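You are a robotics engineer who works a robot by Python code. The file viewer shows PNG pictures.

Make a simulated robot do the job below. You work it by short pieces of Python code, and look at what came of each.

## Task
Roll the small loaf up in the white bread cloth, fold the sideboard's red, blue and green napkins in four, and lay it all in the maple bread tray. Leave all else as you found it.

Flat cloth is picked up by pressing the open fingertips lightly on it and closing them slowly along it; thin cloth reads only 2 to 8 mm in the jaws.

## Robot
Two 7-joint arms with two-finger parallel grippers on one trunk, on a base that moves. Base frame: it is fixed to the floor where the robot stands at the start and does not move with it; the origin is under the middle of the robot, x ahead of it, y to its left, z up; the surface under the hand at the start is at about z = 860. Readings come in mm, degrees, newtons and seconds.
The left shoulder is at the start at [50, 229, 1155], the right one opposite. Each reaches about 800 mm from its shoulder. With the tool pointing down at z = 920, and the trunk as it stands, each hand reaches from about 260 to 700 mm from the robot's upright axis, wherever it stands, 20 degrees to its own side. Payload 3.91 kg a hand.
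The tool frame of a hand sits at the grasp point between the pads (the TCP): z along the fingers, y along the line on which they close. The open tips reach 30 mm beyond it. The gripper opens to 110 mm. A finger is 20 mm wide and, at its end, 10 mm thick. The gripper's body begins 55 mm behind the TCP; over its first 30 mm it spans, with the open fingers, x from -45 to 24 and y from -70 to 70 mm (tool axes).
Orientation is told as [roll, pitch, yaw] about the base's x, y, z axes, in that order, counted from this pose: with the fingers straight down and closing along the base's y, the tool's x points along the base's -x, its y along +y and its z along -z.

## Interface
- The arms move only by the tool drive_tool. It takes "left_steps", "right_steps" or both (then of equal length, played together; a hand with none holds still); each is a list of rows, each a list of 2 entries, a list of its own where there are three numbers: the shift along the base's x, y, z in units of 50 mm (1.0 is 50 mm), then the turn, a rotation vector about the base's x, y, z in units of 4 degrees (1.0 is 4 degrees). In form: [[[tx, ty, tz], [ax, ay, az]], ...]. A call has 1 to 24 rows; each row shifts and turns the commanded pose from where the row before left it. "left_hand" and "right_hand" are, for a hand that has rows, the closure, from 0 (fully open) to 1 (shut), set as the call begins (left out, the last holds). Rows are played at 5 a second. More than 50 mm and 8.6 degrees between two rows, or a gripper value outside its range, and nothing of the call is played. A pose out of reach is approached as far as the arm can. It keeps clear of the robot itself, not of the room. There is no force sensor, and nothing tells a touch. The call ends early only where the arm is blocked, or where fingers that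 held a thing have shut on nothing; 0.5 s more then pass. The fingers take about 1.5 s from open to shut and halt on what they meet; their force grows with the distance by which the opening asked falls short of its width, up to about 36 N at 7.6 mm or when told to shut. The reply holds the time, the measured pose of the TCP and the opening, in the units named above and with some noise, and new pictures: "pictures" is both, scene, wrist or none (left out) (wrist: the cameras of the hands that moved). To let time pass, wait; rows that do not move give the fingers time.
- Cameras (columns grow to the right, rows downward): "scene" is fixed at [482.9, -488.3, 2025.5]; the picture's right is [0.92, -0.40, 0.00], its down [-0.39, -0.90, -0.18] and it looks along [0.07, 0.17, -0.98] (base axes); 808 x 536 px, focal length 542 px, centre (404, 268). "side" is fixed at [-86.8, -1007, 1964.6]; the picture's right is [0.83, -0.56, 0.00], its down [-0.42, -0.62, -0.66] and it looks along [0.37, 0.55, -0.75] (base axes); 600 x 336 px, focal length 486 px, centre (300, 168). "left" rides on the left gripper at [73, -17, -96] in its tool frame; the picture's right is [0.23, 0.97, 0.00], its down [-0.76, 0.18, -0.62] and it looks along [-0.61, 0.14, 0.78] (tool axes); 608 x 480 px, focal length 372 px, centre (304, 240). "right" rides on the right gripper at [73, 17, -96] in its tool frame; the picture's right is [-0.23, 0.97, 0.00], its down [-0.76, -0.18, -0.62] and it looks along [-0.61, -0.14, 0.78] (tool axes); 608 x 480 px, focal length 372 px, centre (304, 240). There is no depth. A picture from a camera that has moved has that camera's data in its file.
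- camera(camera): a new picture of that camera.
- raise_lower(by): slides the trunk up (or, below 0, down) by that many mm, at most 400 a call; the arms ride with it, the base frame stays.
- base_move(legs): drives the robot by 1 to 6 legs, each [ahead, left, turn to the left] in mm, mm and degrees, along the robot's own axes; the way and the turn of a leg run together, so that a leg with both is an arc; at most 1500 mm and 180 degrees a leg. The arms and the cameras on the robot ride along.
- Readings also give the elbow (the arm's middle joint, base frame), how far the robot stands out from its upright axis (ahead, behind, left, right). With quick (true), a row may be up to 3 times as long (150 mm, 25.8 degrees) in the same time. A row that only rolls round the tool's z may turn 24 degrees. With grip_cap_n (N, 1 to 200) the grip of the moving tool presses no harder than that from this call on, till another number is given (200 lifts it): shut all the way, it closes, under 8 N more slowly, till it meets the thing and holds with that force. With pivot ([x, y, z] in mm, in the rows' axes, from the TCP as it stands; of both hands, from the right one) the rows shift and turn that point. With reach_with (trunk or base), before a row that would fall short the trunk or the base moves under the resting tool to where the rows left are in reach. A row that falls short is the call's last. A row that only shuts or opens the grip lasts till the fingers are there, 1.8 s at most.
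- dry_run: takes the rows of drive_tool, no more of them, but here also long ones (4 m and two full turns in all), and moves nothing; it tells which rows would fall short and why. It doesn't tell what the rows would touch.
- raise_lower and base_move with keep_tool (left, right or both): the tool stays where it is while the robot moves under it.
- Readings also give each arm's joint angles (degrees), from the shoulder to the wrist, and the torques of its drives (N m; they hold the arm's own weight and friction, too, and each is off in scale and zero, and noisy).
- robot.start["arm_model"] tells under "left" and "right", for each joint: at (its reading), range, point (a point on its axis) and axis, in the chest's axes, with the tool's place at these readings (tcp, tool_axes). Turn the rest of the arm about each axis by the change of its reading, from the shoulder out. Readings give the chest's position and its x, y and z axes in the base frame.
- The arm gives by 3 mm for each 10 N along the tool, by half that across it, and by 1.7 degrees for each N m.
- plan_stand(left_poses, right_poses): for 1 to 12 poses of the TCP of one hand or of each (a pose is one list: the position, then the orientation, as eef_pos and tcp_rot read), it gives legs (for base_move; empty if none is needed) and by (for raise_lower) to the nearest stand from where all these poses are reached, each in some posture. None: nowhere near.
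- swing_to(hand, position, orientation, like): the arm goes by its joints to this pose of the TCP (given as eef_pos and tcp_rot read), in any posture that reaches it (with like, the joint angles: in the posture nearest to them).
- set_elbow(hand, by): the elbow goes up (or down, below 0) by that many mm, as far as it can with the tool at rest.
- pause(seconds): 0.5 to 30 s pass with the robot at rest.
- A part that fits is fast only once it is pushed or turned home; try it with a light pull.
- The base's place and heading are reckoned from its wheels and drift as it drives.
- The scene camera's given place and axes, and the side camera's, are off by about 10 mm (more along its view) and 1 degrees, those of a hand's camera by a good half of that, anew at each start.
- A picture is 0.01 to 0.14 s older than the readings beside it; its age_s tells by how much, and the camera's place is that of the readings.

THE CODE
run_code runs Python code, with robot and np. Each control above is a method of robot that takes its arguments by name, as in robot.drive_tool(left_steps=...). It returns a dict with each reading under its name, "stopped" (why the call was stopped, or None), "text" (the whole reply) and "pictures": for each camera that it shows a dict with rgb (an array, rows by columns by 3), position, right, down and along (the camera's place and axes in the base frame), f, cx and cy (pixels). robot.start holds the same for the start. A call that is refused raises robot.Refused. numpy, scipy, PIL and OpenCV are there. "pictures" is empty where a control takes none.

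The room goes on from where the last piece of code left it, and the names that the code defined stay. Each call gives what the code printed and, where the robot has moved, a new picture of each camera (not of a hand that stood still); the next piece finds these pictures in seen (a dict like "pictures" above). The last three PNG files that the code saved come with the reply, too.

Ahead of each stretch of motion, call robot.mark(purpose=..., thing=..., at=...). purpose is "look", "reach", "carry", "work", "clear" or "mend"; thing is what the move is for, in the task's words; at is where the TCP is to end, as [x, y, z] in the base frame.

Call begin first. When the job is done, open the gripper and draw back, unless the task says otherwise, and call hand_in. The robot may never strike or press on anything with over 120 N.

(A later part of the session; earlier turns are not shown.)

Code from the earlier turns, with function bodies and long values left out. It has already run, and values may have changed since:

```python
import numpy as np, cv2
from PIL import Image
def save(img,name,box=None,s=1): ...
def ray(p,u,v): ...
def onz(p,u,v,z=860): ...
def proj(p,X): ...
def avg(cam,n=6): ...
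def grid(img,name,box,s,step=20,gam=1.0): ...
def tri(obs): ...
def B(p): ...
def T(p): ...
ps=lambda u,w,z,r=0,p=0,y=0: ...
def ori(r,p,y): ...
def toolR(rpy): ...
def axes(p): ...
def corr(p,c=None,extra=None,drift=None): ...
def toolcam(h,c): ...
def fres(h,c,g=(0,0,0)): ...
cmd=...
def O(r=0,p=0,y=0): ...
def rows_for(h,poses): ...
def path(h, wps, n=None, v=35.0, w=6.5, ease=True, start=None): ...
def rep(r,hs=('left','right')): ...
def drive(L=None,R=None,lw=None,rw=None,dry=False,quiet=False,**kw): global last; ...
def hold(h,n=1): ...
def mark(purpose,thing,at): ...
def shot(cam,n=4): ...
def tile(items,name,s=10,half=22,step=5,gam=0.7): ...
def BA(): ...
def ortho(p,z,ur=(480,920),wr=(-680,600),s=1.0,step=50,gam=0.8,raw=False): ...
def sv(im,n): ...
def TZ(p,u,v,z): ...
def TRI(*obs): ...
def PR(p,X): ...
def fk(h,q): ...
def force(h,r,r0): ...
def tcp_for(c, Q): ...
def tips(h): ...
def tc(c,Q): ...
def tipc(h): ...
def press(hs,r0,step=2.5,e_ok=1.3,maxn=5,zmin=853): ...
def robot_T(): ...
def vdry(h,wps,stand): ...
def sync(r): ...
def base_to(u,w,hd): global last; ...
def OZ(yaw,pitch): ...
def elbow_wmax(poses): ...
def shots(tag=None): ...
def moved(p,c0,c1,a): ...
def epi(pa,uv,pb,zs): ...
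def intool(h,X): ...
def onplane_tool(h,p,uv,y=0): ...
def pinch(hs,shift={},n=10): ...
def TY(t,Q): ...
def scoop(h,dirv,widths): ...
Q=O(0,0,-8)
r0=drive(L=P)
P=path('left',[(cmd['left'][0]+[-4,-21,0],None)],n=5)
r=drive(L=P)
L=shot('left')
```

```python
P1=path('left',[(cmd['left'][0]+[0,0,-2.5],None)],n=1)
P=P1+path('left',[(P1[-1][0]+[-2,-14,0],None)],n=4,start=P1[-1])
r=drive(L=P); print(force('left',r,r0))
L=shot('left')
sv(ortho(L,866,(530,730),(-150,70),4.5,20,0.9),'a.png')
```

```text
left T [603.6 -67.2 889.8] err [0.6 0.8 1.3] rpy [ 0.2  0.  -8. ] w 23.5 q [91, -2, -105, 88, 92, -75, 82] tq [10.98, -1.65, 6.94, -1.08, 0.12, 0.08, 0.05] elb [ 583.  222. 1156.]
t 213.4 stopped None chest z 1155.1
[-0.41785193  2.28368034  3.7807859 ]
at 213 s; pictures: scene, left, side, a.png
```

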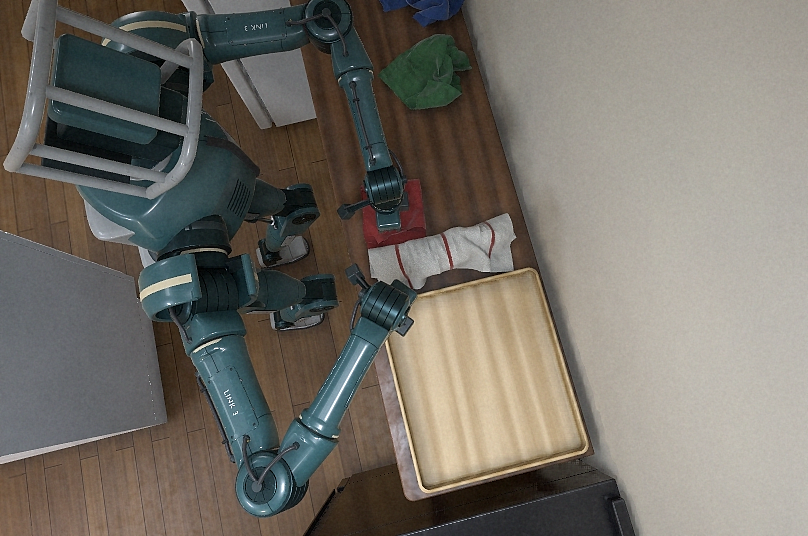

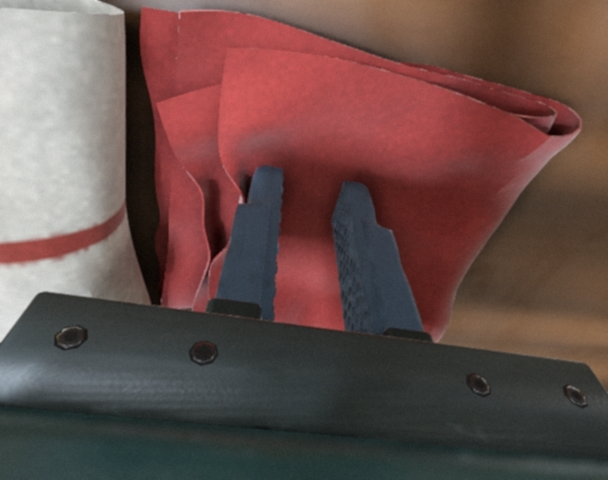

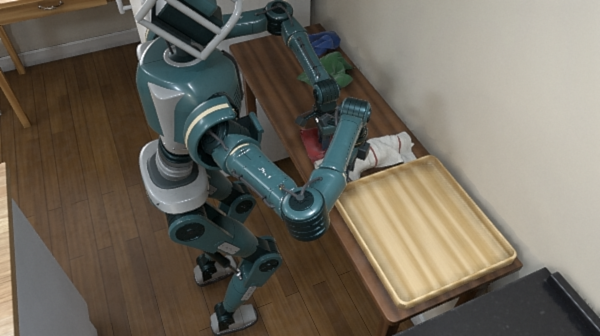

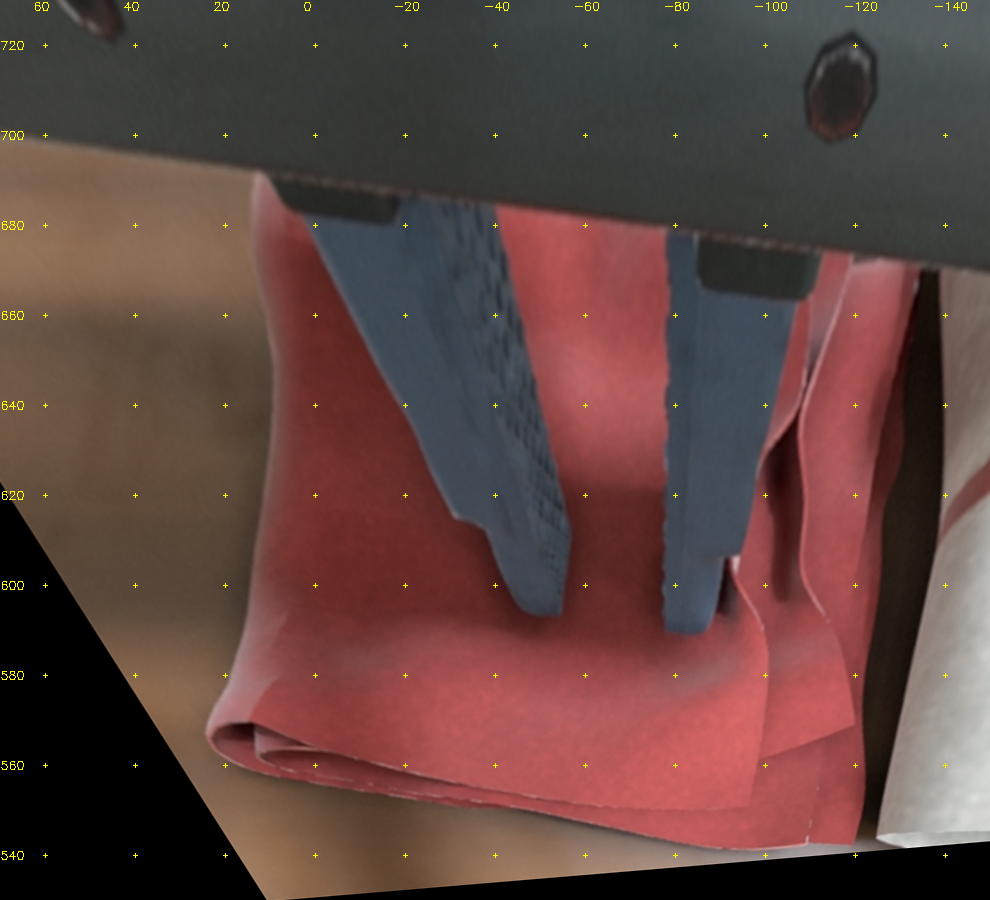

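```python
p0=cmd['left'][0].copy()
mark('carry','red napkin',p0+[185,38,0])
P=path('left',[(p0+[30,22,0],O(0,0,-6)),(p0+[95,35,0],O(0,0,-3))],v=20,n=7)
print(drive(L=P,dry=True))
r=drive(L=P); print(force('left',r,r0))
L=shot('left'); S=shot('scene')
sv(ortho(S,866,(500,900),(-200,200),2.4,50,1.0),'a.png')
```

```text
every row is in reach
left T [698.3 -32.4 889.6] err [0.3 0.6 1.1] rpy [-0.1  0.2 -3.1] w 23.5 q [89, 1, -104, 72, 94, -76, 68] tq [13.98, -1.28, 7.22, -0.83, 0.03, -0.06, 0.07] elb [ 585.  237. 1148.]
t 215.2 stopped None chest z 1156.5
[-0.0207157  -0.32955368 -2.74318777]
at 215 s; pictures: scene, left, side, a.png
```

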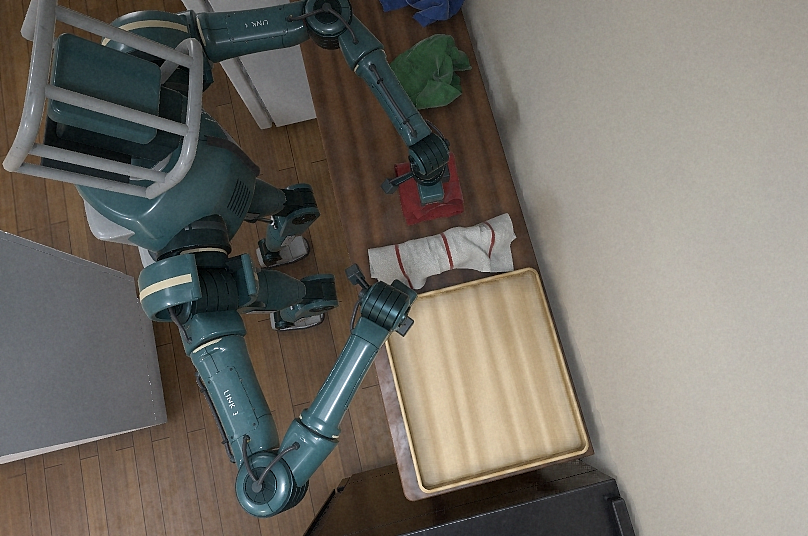

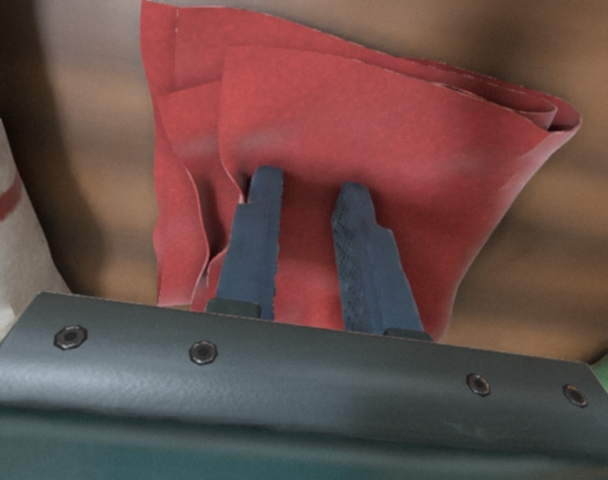

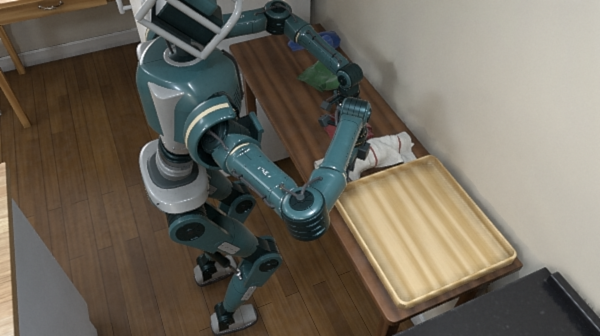

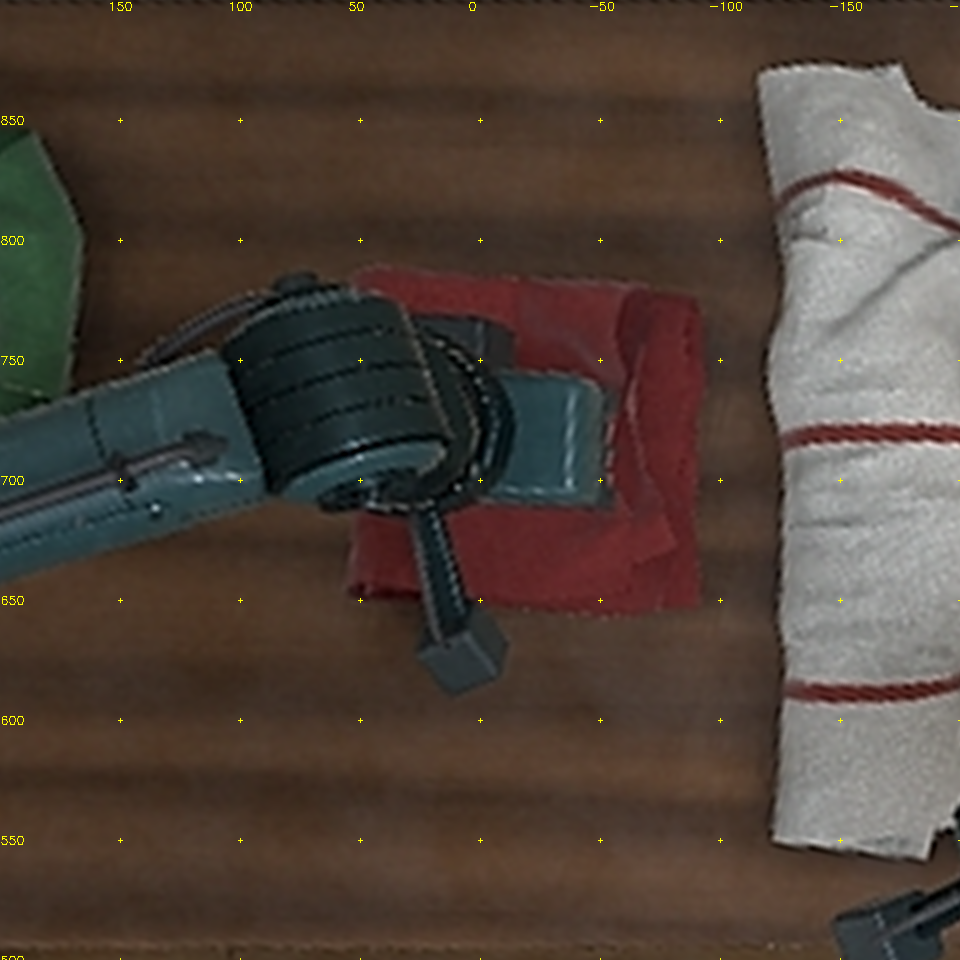

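```python
p1=cmd['left'][0].copy()
P=path('left',[(p1+[88,0,0],None)],v=20,n=6)
r=drive(L=P,quiet=True)
Qg=O(0,0,-64)
mark('reach','green napkin',tc((700,276,862),Qg)[0])
P=path('left',[tc((786,-31,905),O(0,0,-5)),tc((750,80,950),O(0,0,-30)),tc((705,235,945),O(0,0,-58)),tc((700,276,905),Qg)],v=42,w=8)
print(len(P),drive(L=P,dry=True))
r=drive(L=P,lw=44,grip_cap_n=200)
L,R_,S,D=shots()
sv(ortho(S,866,(500,910),(-200,420),1.9,50,1.0),'a.png')
sv(ortho(L,863,(620,860),(120,360),4,20,0.9),'b.png')
```

```text
12 every row is in reach
left T [700.1 277.1 935. ] err [0.1 1.1 0. ] rpy [ -0.2  -0.2 -64. ] w 44.4 q [94, 51, -101, 99, 92, -82, -17] tq [12.3, -1.57, 7.72, -0.72, 0.04, -0.11, 0.05] elb [ 485.  482. 1168.]
t 219.8 stopped None chest z 1156.5
at 220 s; pictures: scene, left, side, a.png, b.png
```

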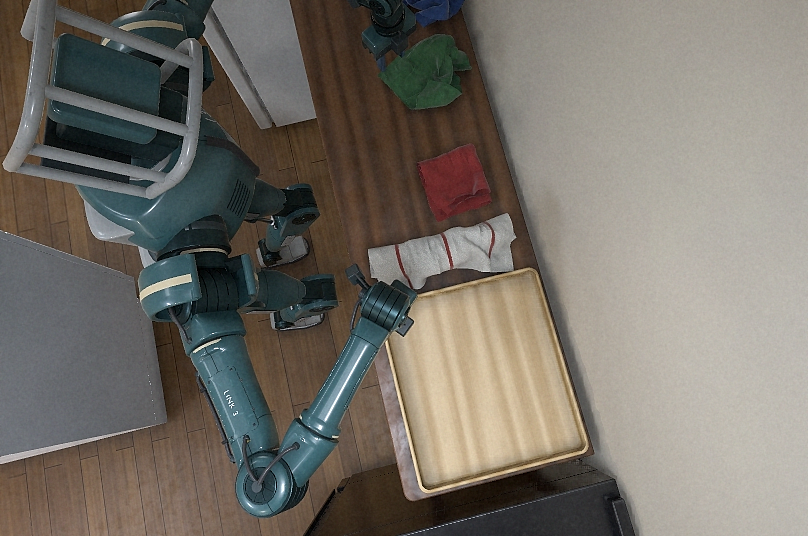

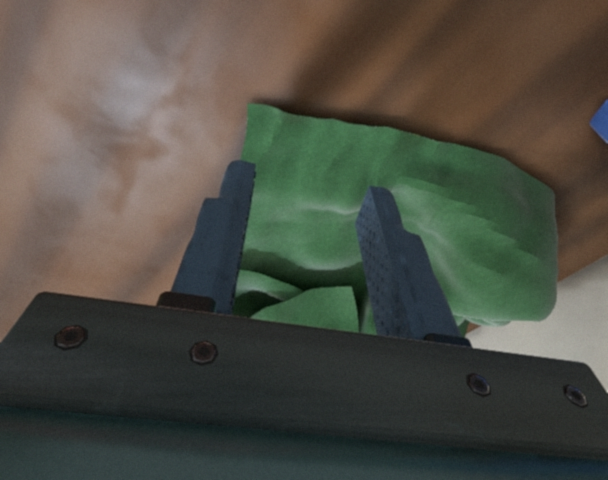

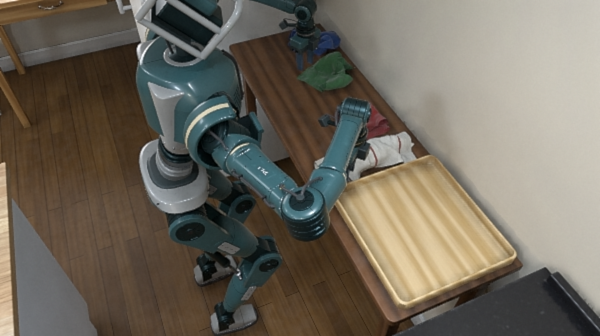

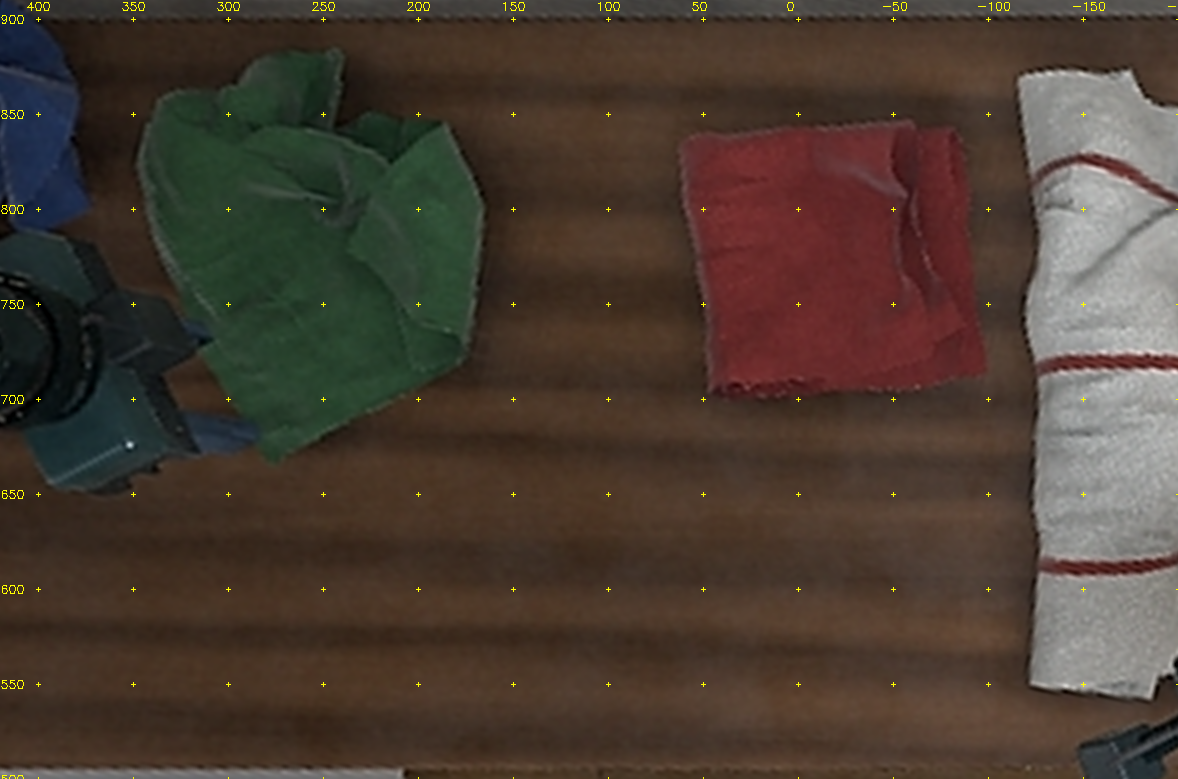

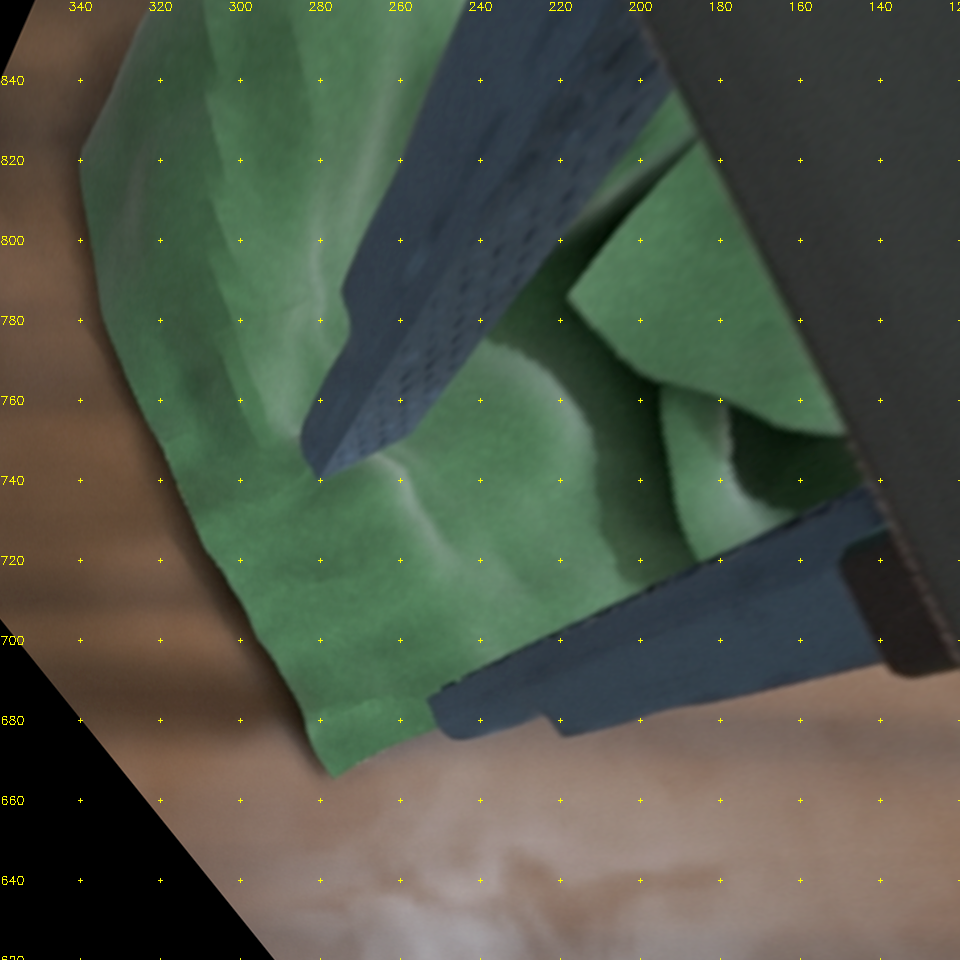

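```python
Qg=O(0,0,-63)
P=path('left',[tc((697,277,867),Qg)],n=3)
r0=drive(L=P,quiet=True)
r=press(['left'],r0,step=3,e_ok=1.3,maxn=4)
L=shot('left'); Image.fromarray(L['rgb']).save('a.png')
```

```text
left tip z 864.0 F [-0.7 -1.3  0.4] err [0.5 1.1 0.8]
left tip z 861.0 F [-2.   0.1  1. ] err [0.  1.5 0.5]
left tip z 858.0 F [-0.5 -1.1  0.3] err [0.3 1.  1.4]
left tip z 855.0 F [-1.9  0.1  4.8] err [0.7 1.  2.9]
at 223 s; pictures: scene, left, side, a.png
```

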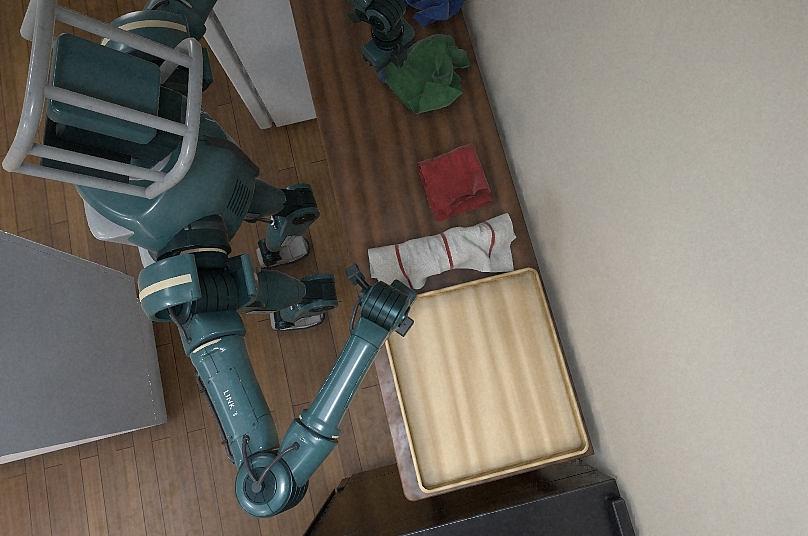

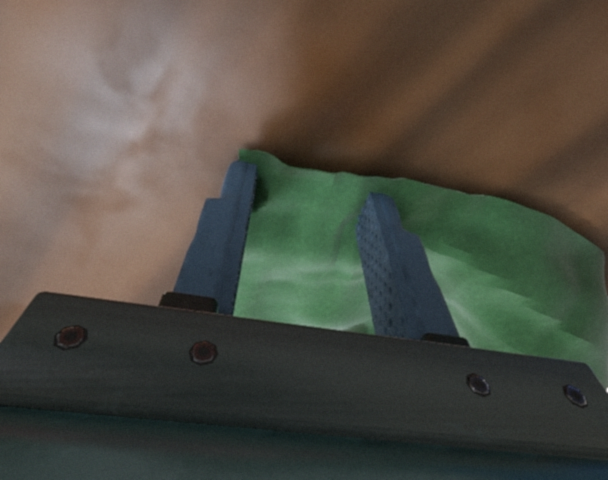

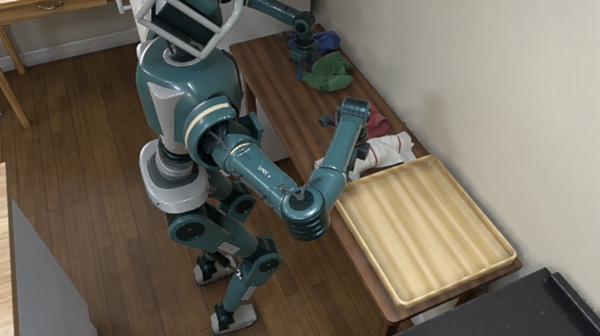

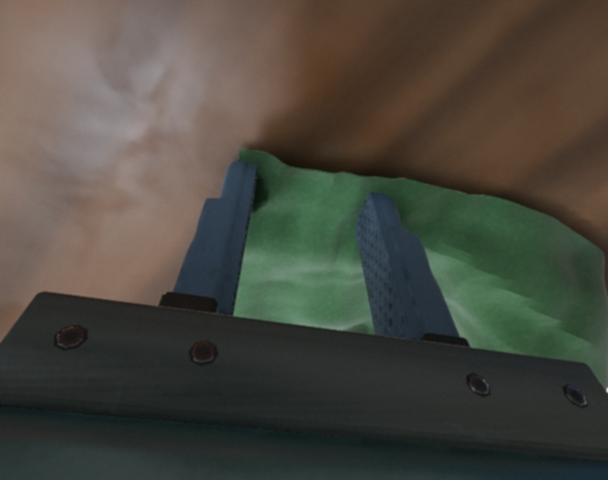

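```python
r=pinch(['left'])
L=shot('left'); Image.fromarray(L['rgb']).save('a.png')
```

```text
left T [697.6 277.2 888. ] err [0.6 0.2 3. ] rpy [  0.    0.  -62.9] w 2.2 q [90, 50, -104, 98, 88, -76, -15] tq [10.42, -1.09, 6.19, -0.5, 0.13, -0.2, 0.03] elb [ 488.  479. 1152.]
t 228.2 stopped None chest z 1157.0
at 228 s; pictures: scene, left, side, a.png
```

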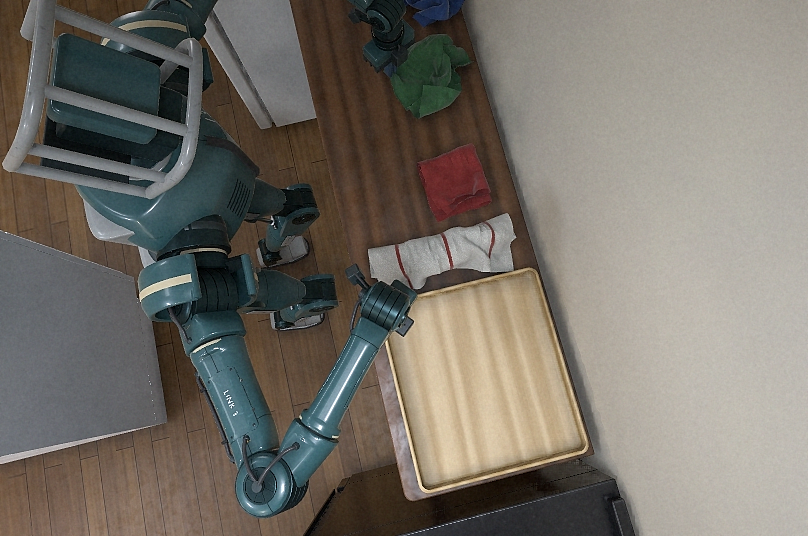

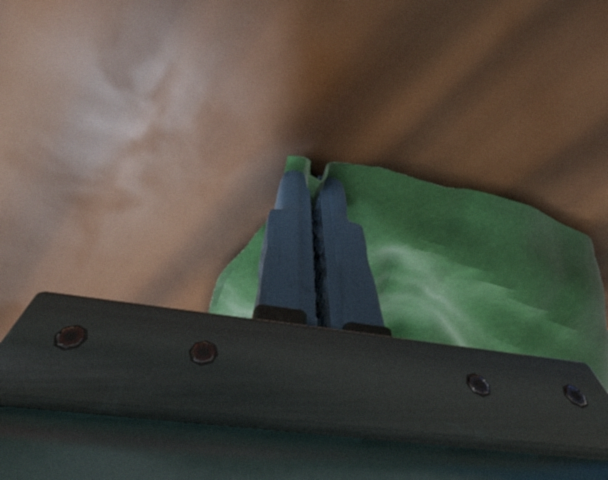

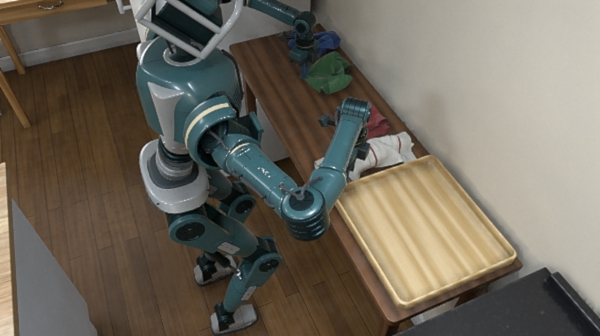

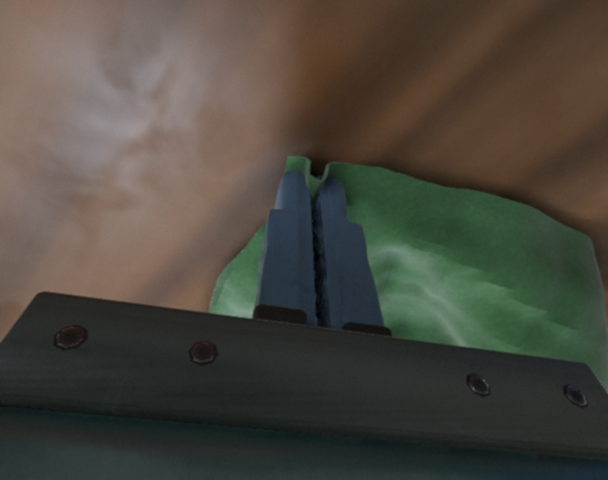

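```python
mark('work','green napkin',tc((660,110,1245),O(0,0,-90))[0])
PL=path('left',[tc((702,274,900),Qg),tc((712,255,1030),O(0,0,-70)),tc((690,185,1180),O(0,0,-82)),tc((660,110,1245),O(0,0,-90))],n=18)
PRr=path('right',[((600,-200,1075),OZ(-72,40)),((652,-60,1085),OZ(-90,82))],n=18)
print(drive(L=PL,R=PRr,dry=True), elbow_wmax(PL))
r=drive(L=PL,R=PRr,rw=36)
robot.pause(seconds=1.0)
L,R_,S,D=shots()
Image.fromarray(R_['rgb']).resize((1216,960),Image.BICUBIC).save('a.png')
grid(S['rgb'],'b.png',(320,20,520,220),5,20,0.8)
grid(D['rgb'],'c.png',(260,0,420,140),6,20,0.8)
```

```text
every row is in reach 482
left T [ 659.8  110.5 1276.1] err [-0.2  0.5  1.1] rpy [ -0.2   0.1 -89.9] w 2.2 q [132, 20, -95, 73, 126, -110, -32] tq [11.74, -0.31, 6.02, -3.23, 0.13, 0.01, 0.06] elb [ 500.  338. 1354.]
right T [ 652.1  -59.7 1085.3] err [0.1 0.3 0.3] rpy [ -0.2  82.  -90.3] w 35.8 q [94, 59, -104, 110, -2, 39, -96] tq [9.7, 0.27, 6.01, 0.98, 0.61, 0.09, 0.22] elb [ 448. -461. 1165.]
t 232.3 stopped None chest z 1157.1
at 234 s; pictures: scene, right, left, side, a.png, b.png, c.png
```

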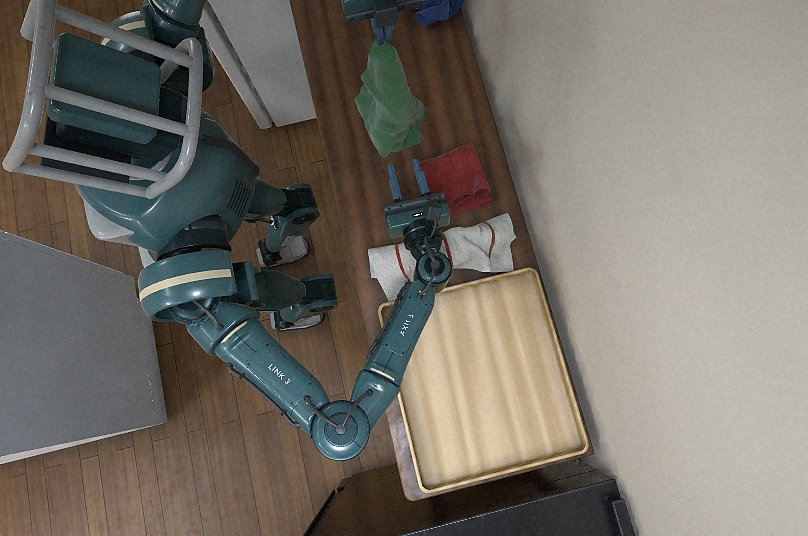

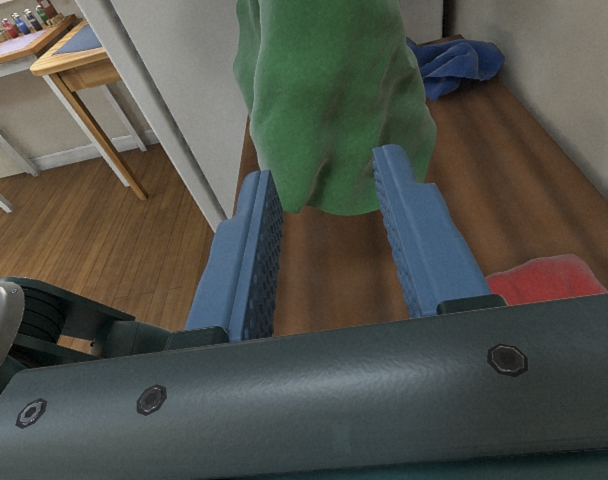

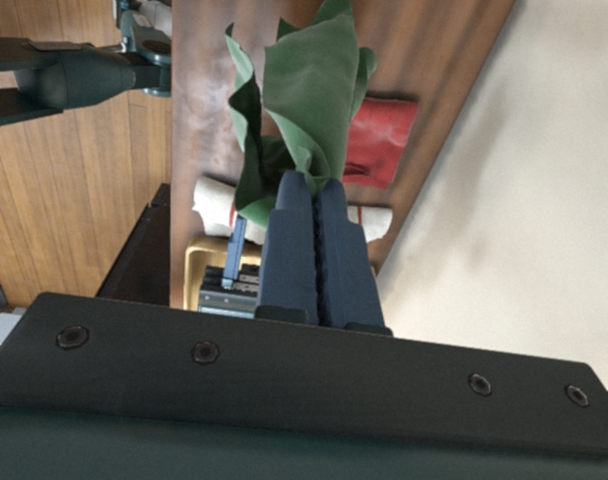

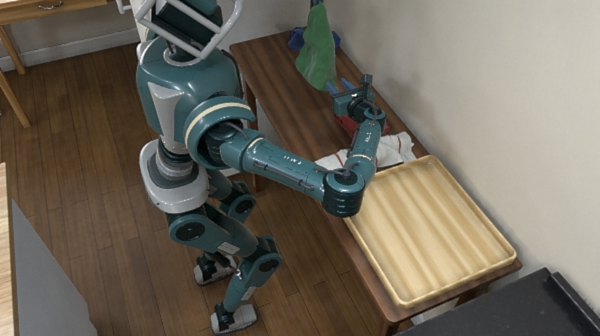

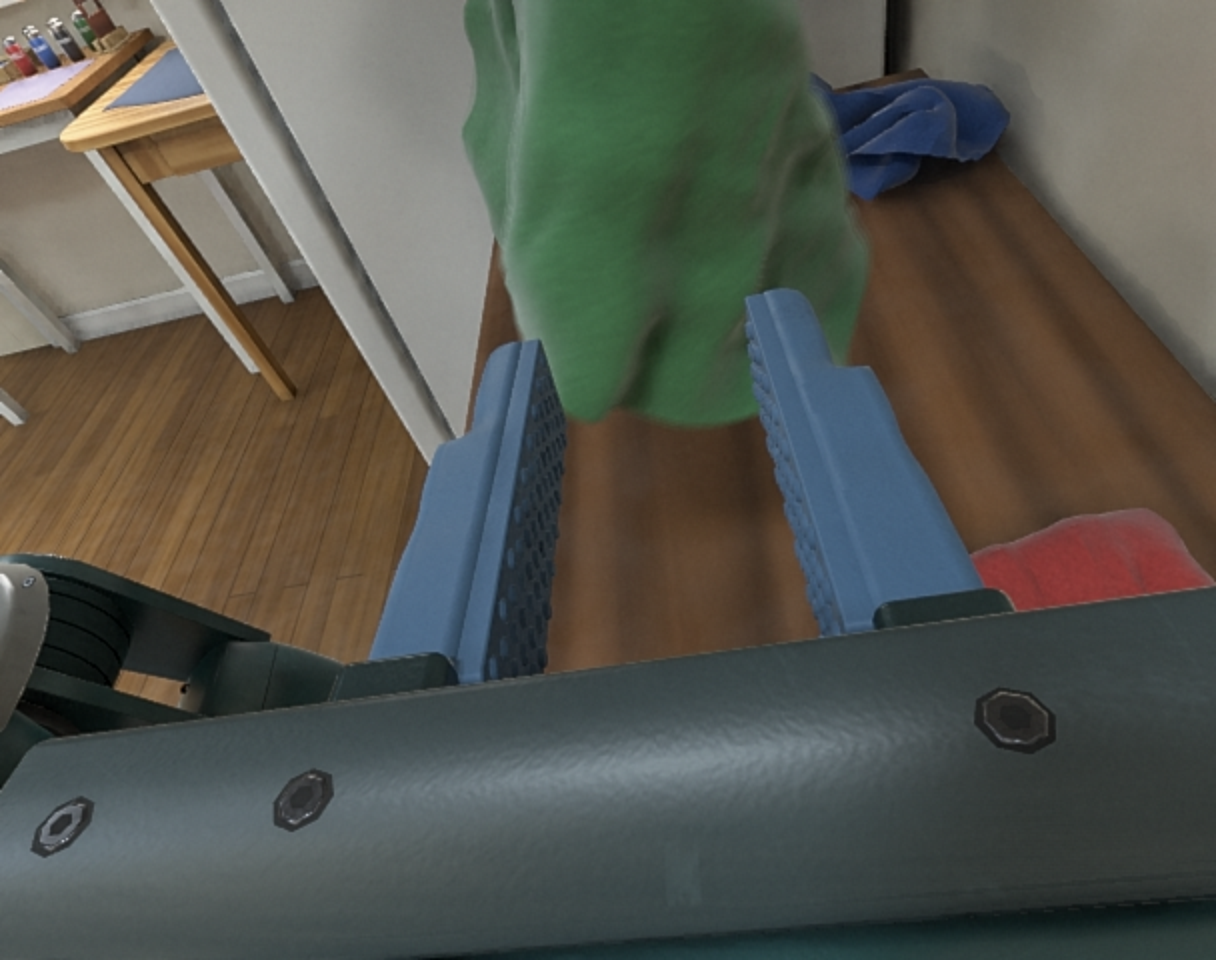

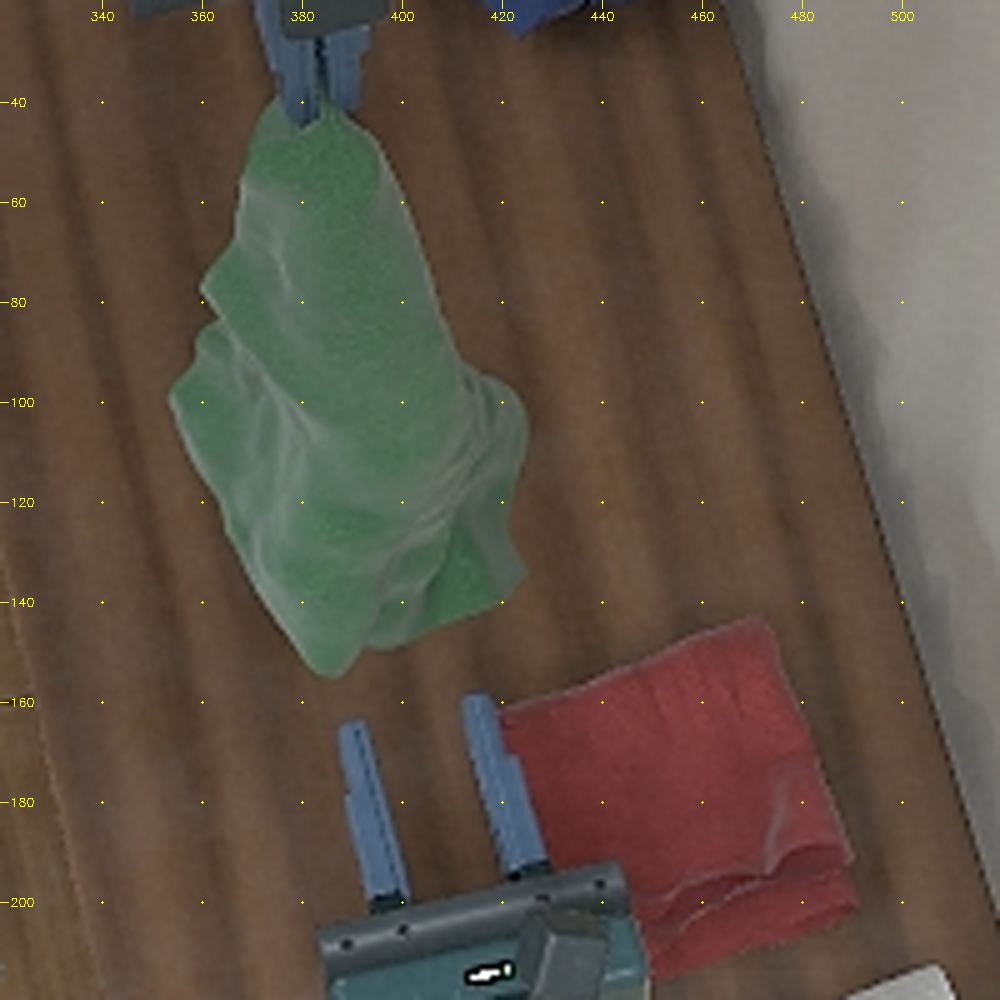

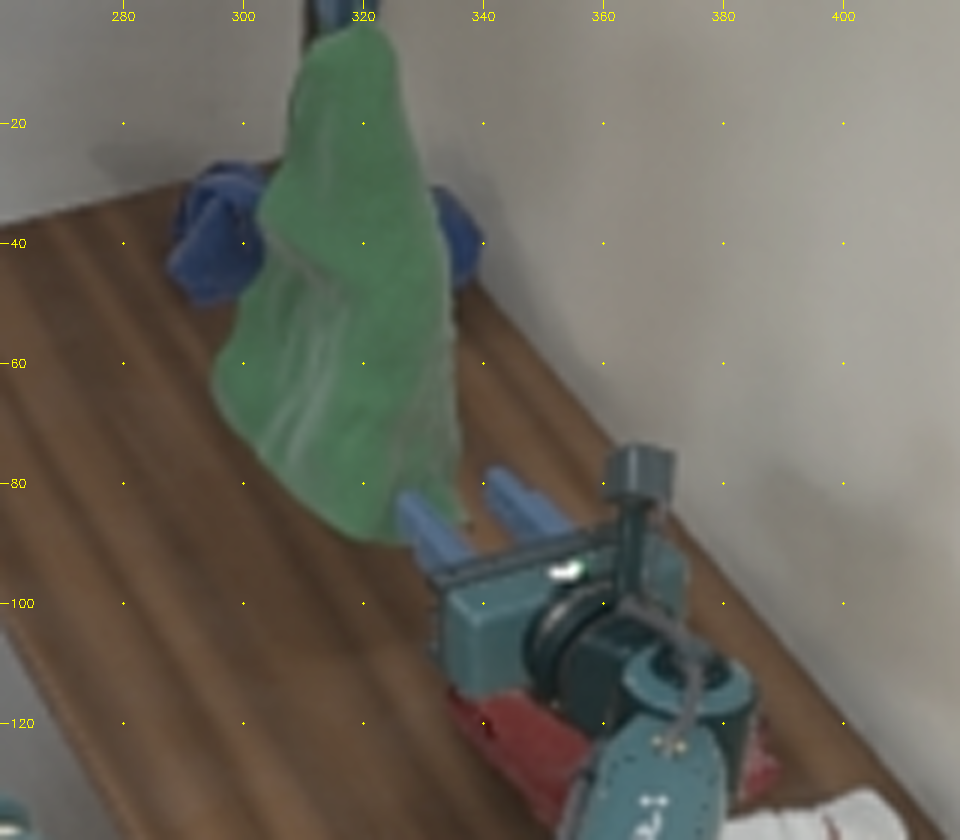

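```python
grid(L['rgb'],'a.png',(200,0,400,240),4.5,20,0.7)
grid(R_['rgb'],'b.png',(210,0,460,230),4.2,20,0.7)
print(PR(L,(660,110,1245)),PR(S,(660,110,1245)))
# candidates
print('scene corner right',TRI((S,(424.5,134)),(D,(337.5,87))))
print('left lobe',TRI((S,(353.5,99)),(D,(294.5,62)),(R_,(232,66))))
print('low lobe',TRI((S,(386,155)),(R_,(293,211))))
```

```text
[309.47438583 193.69568936] [385.34081057  42.56463093]
scene corner right (array([722.1,  68. , 961.3]), [array([-0.7, -0.3]), array([0.5, 0.1])])
left lobe (array([ 593.3,  121.7, 1067.7]), [array([-0. ,  0.6]), array([ 0.3, -2.1]), array([-0.9,  8.6])])
low lobe (array([ 628.9,   12.2, 1030.9]), [array([-0.4,  0.3]), array([ 1.5, -1. ])])
at 234 s; pictures: a.png, b.png
```

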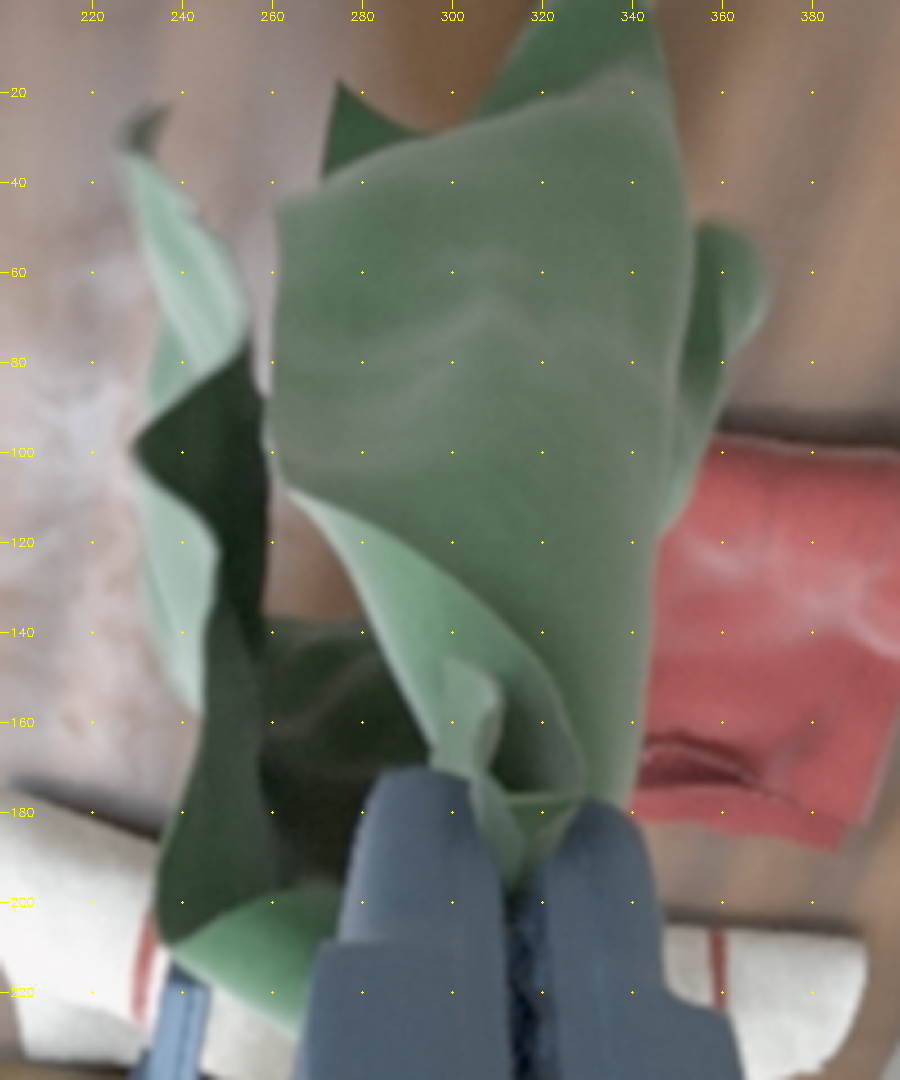

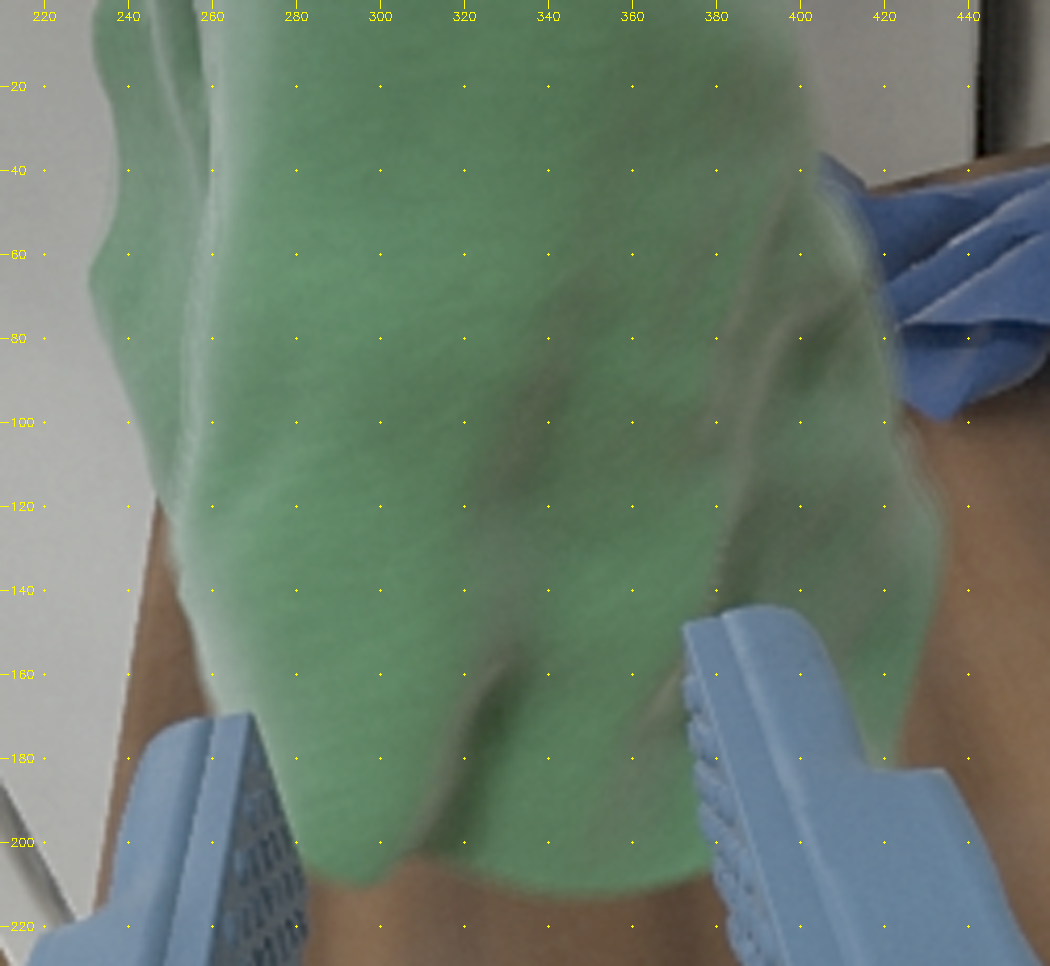

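```python
for z in (1060,1040,1020,1000): 
    X=TZ(L,236,23,z); Y=TZ(L,275,18,z); print(z,X.round(),np.linalg.norm(X-[660,110,1245]).round(),Y.round(),np.linalg.norm(Y-[660,110,1245]).round())
print(PR(L,(593,122,1068)),PR(L,(722,68,961)))
p=cmd['left'][0]
mark('work','green napkin',p)
PL=path('left',[(p,O(0,0,-8)),(p,O(0,0,75))],n=13)
print(drive(L=PL,dry=True))
r=drive(L=PL)
robot.pause(seconds=1.0)
L,R_,S,D=shots()
grid(R_['rgb'],'a.png',(200,0,500,260),3.6,20,0.7)
grid(S['rgb'],'b.png',(320,20,520,220),5,20,0.8)
grid(L['rgb'],'c.png',(180,0,440,260),4,20,0.7)
```

```text
1060 [ 603.  129. 1060.] 194.0 [ 631.  139. 1060.] 190.0
1040 [ 601.  125. 1040.] 214.0 [ 630.  136. 1040.] 209.0
1020 [ 599.  122. 1020.] 234.0 [ 630.  132. 1020.] 228.0
1000 [ 596.  118. 1000.] 253.0 [ 629.  129. 1000.] 248.0
[219.52090989  32.52554386] [350.60620702  96.47564542]
every row is in reach
left T [ 659.9  110.3 1275.7] err [-0.1  0.3  0.7] rpy [-0.2  0.  75.1] w 2.2 q [145, 16, -117, 73, 141, -100, 124] tq [10.89, 0.14, 4.85, -4.5, 0.08, -0.01, -0.01] elb [ 456.  322. 1399.]
t 237.3 stopped None chest z 1156.8
at 239 s; pictures: scene, left, side, a.png, b.png, c.png
```

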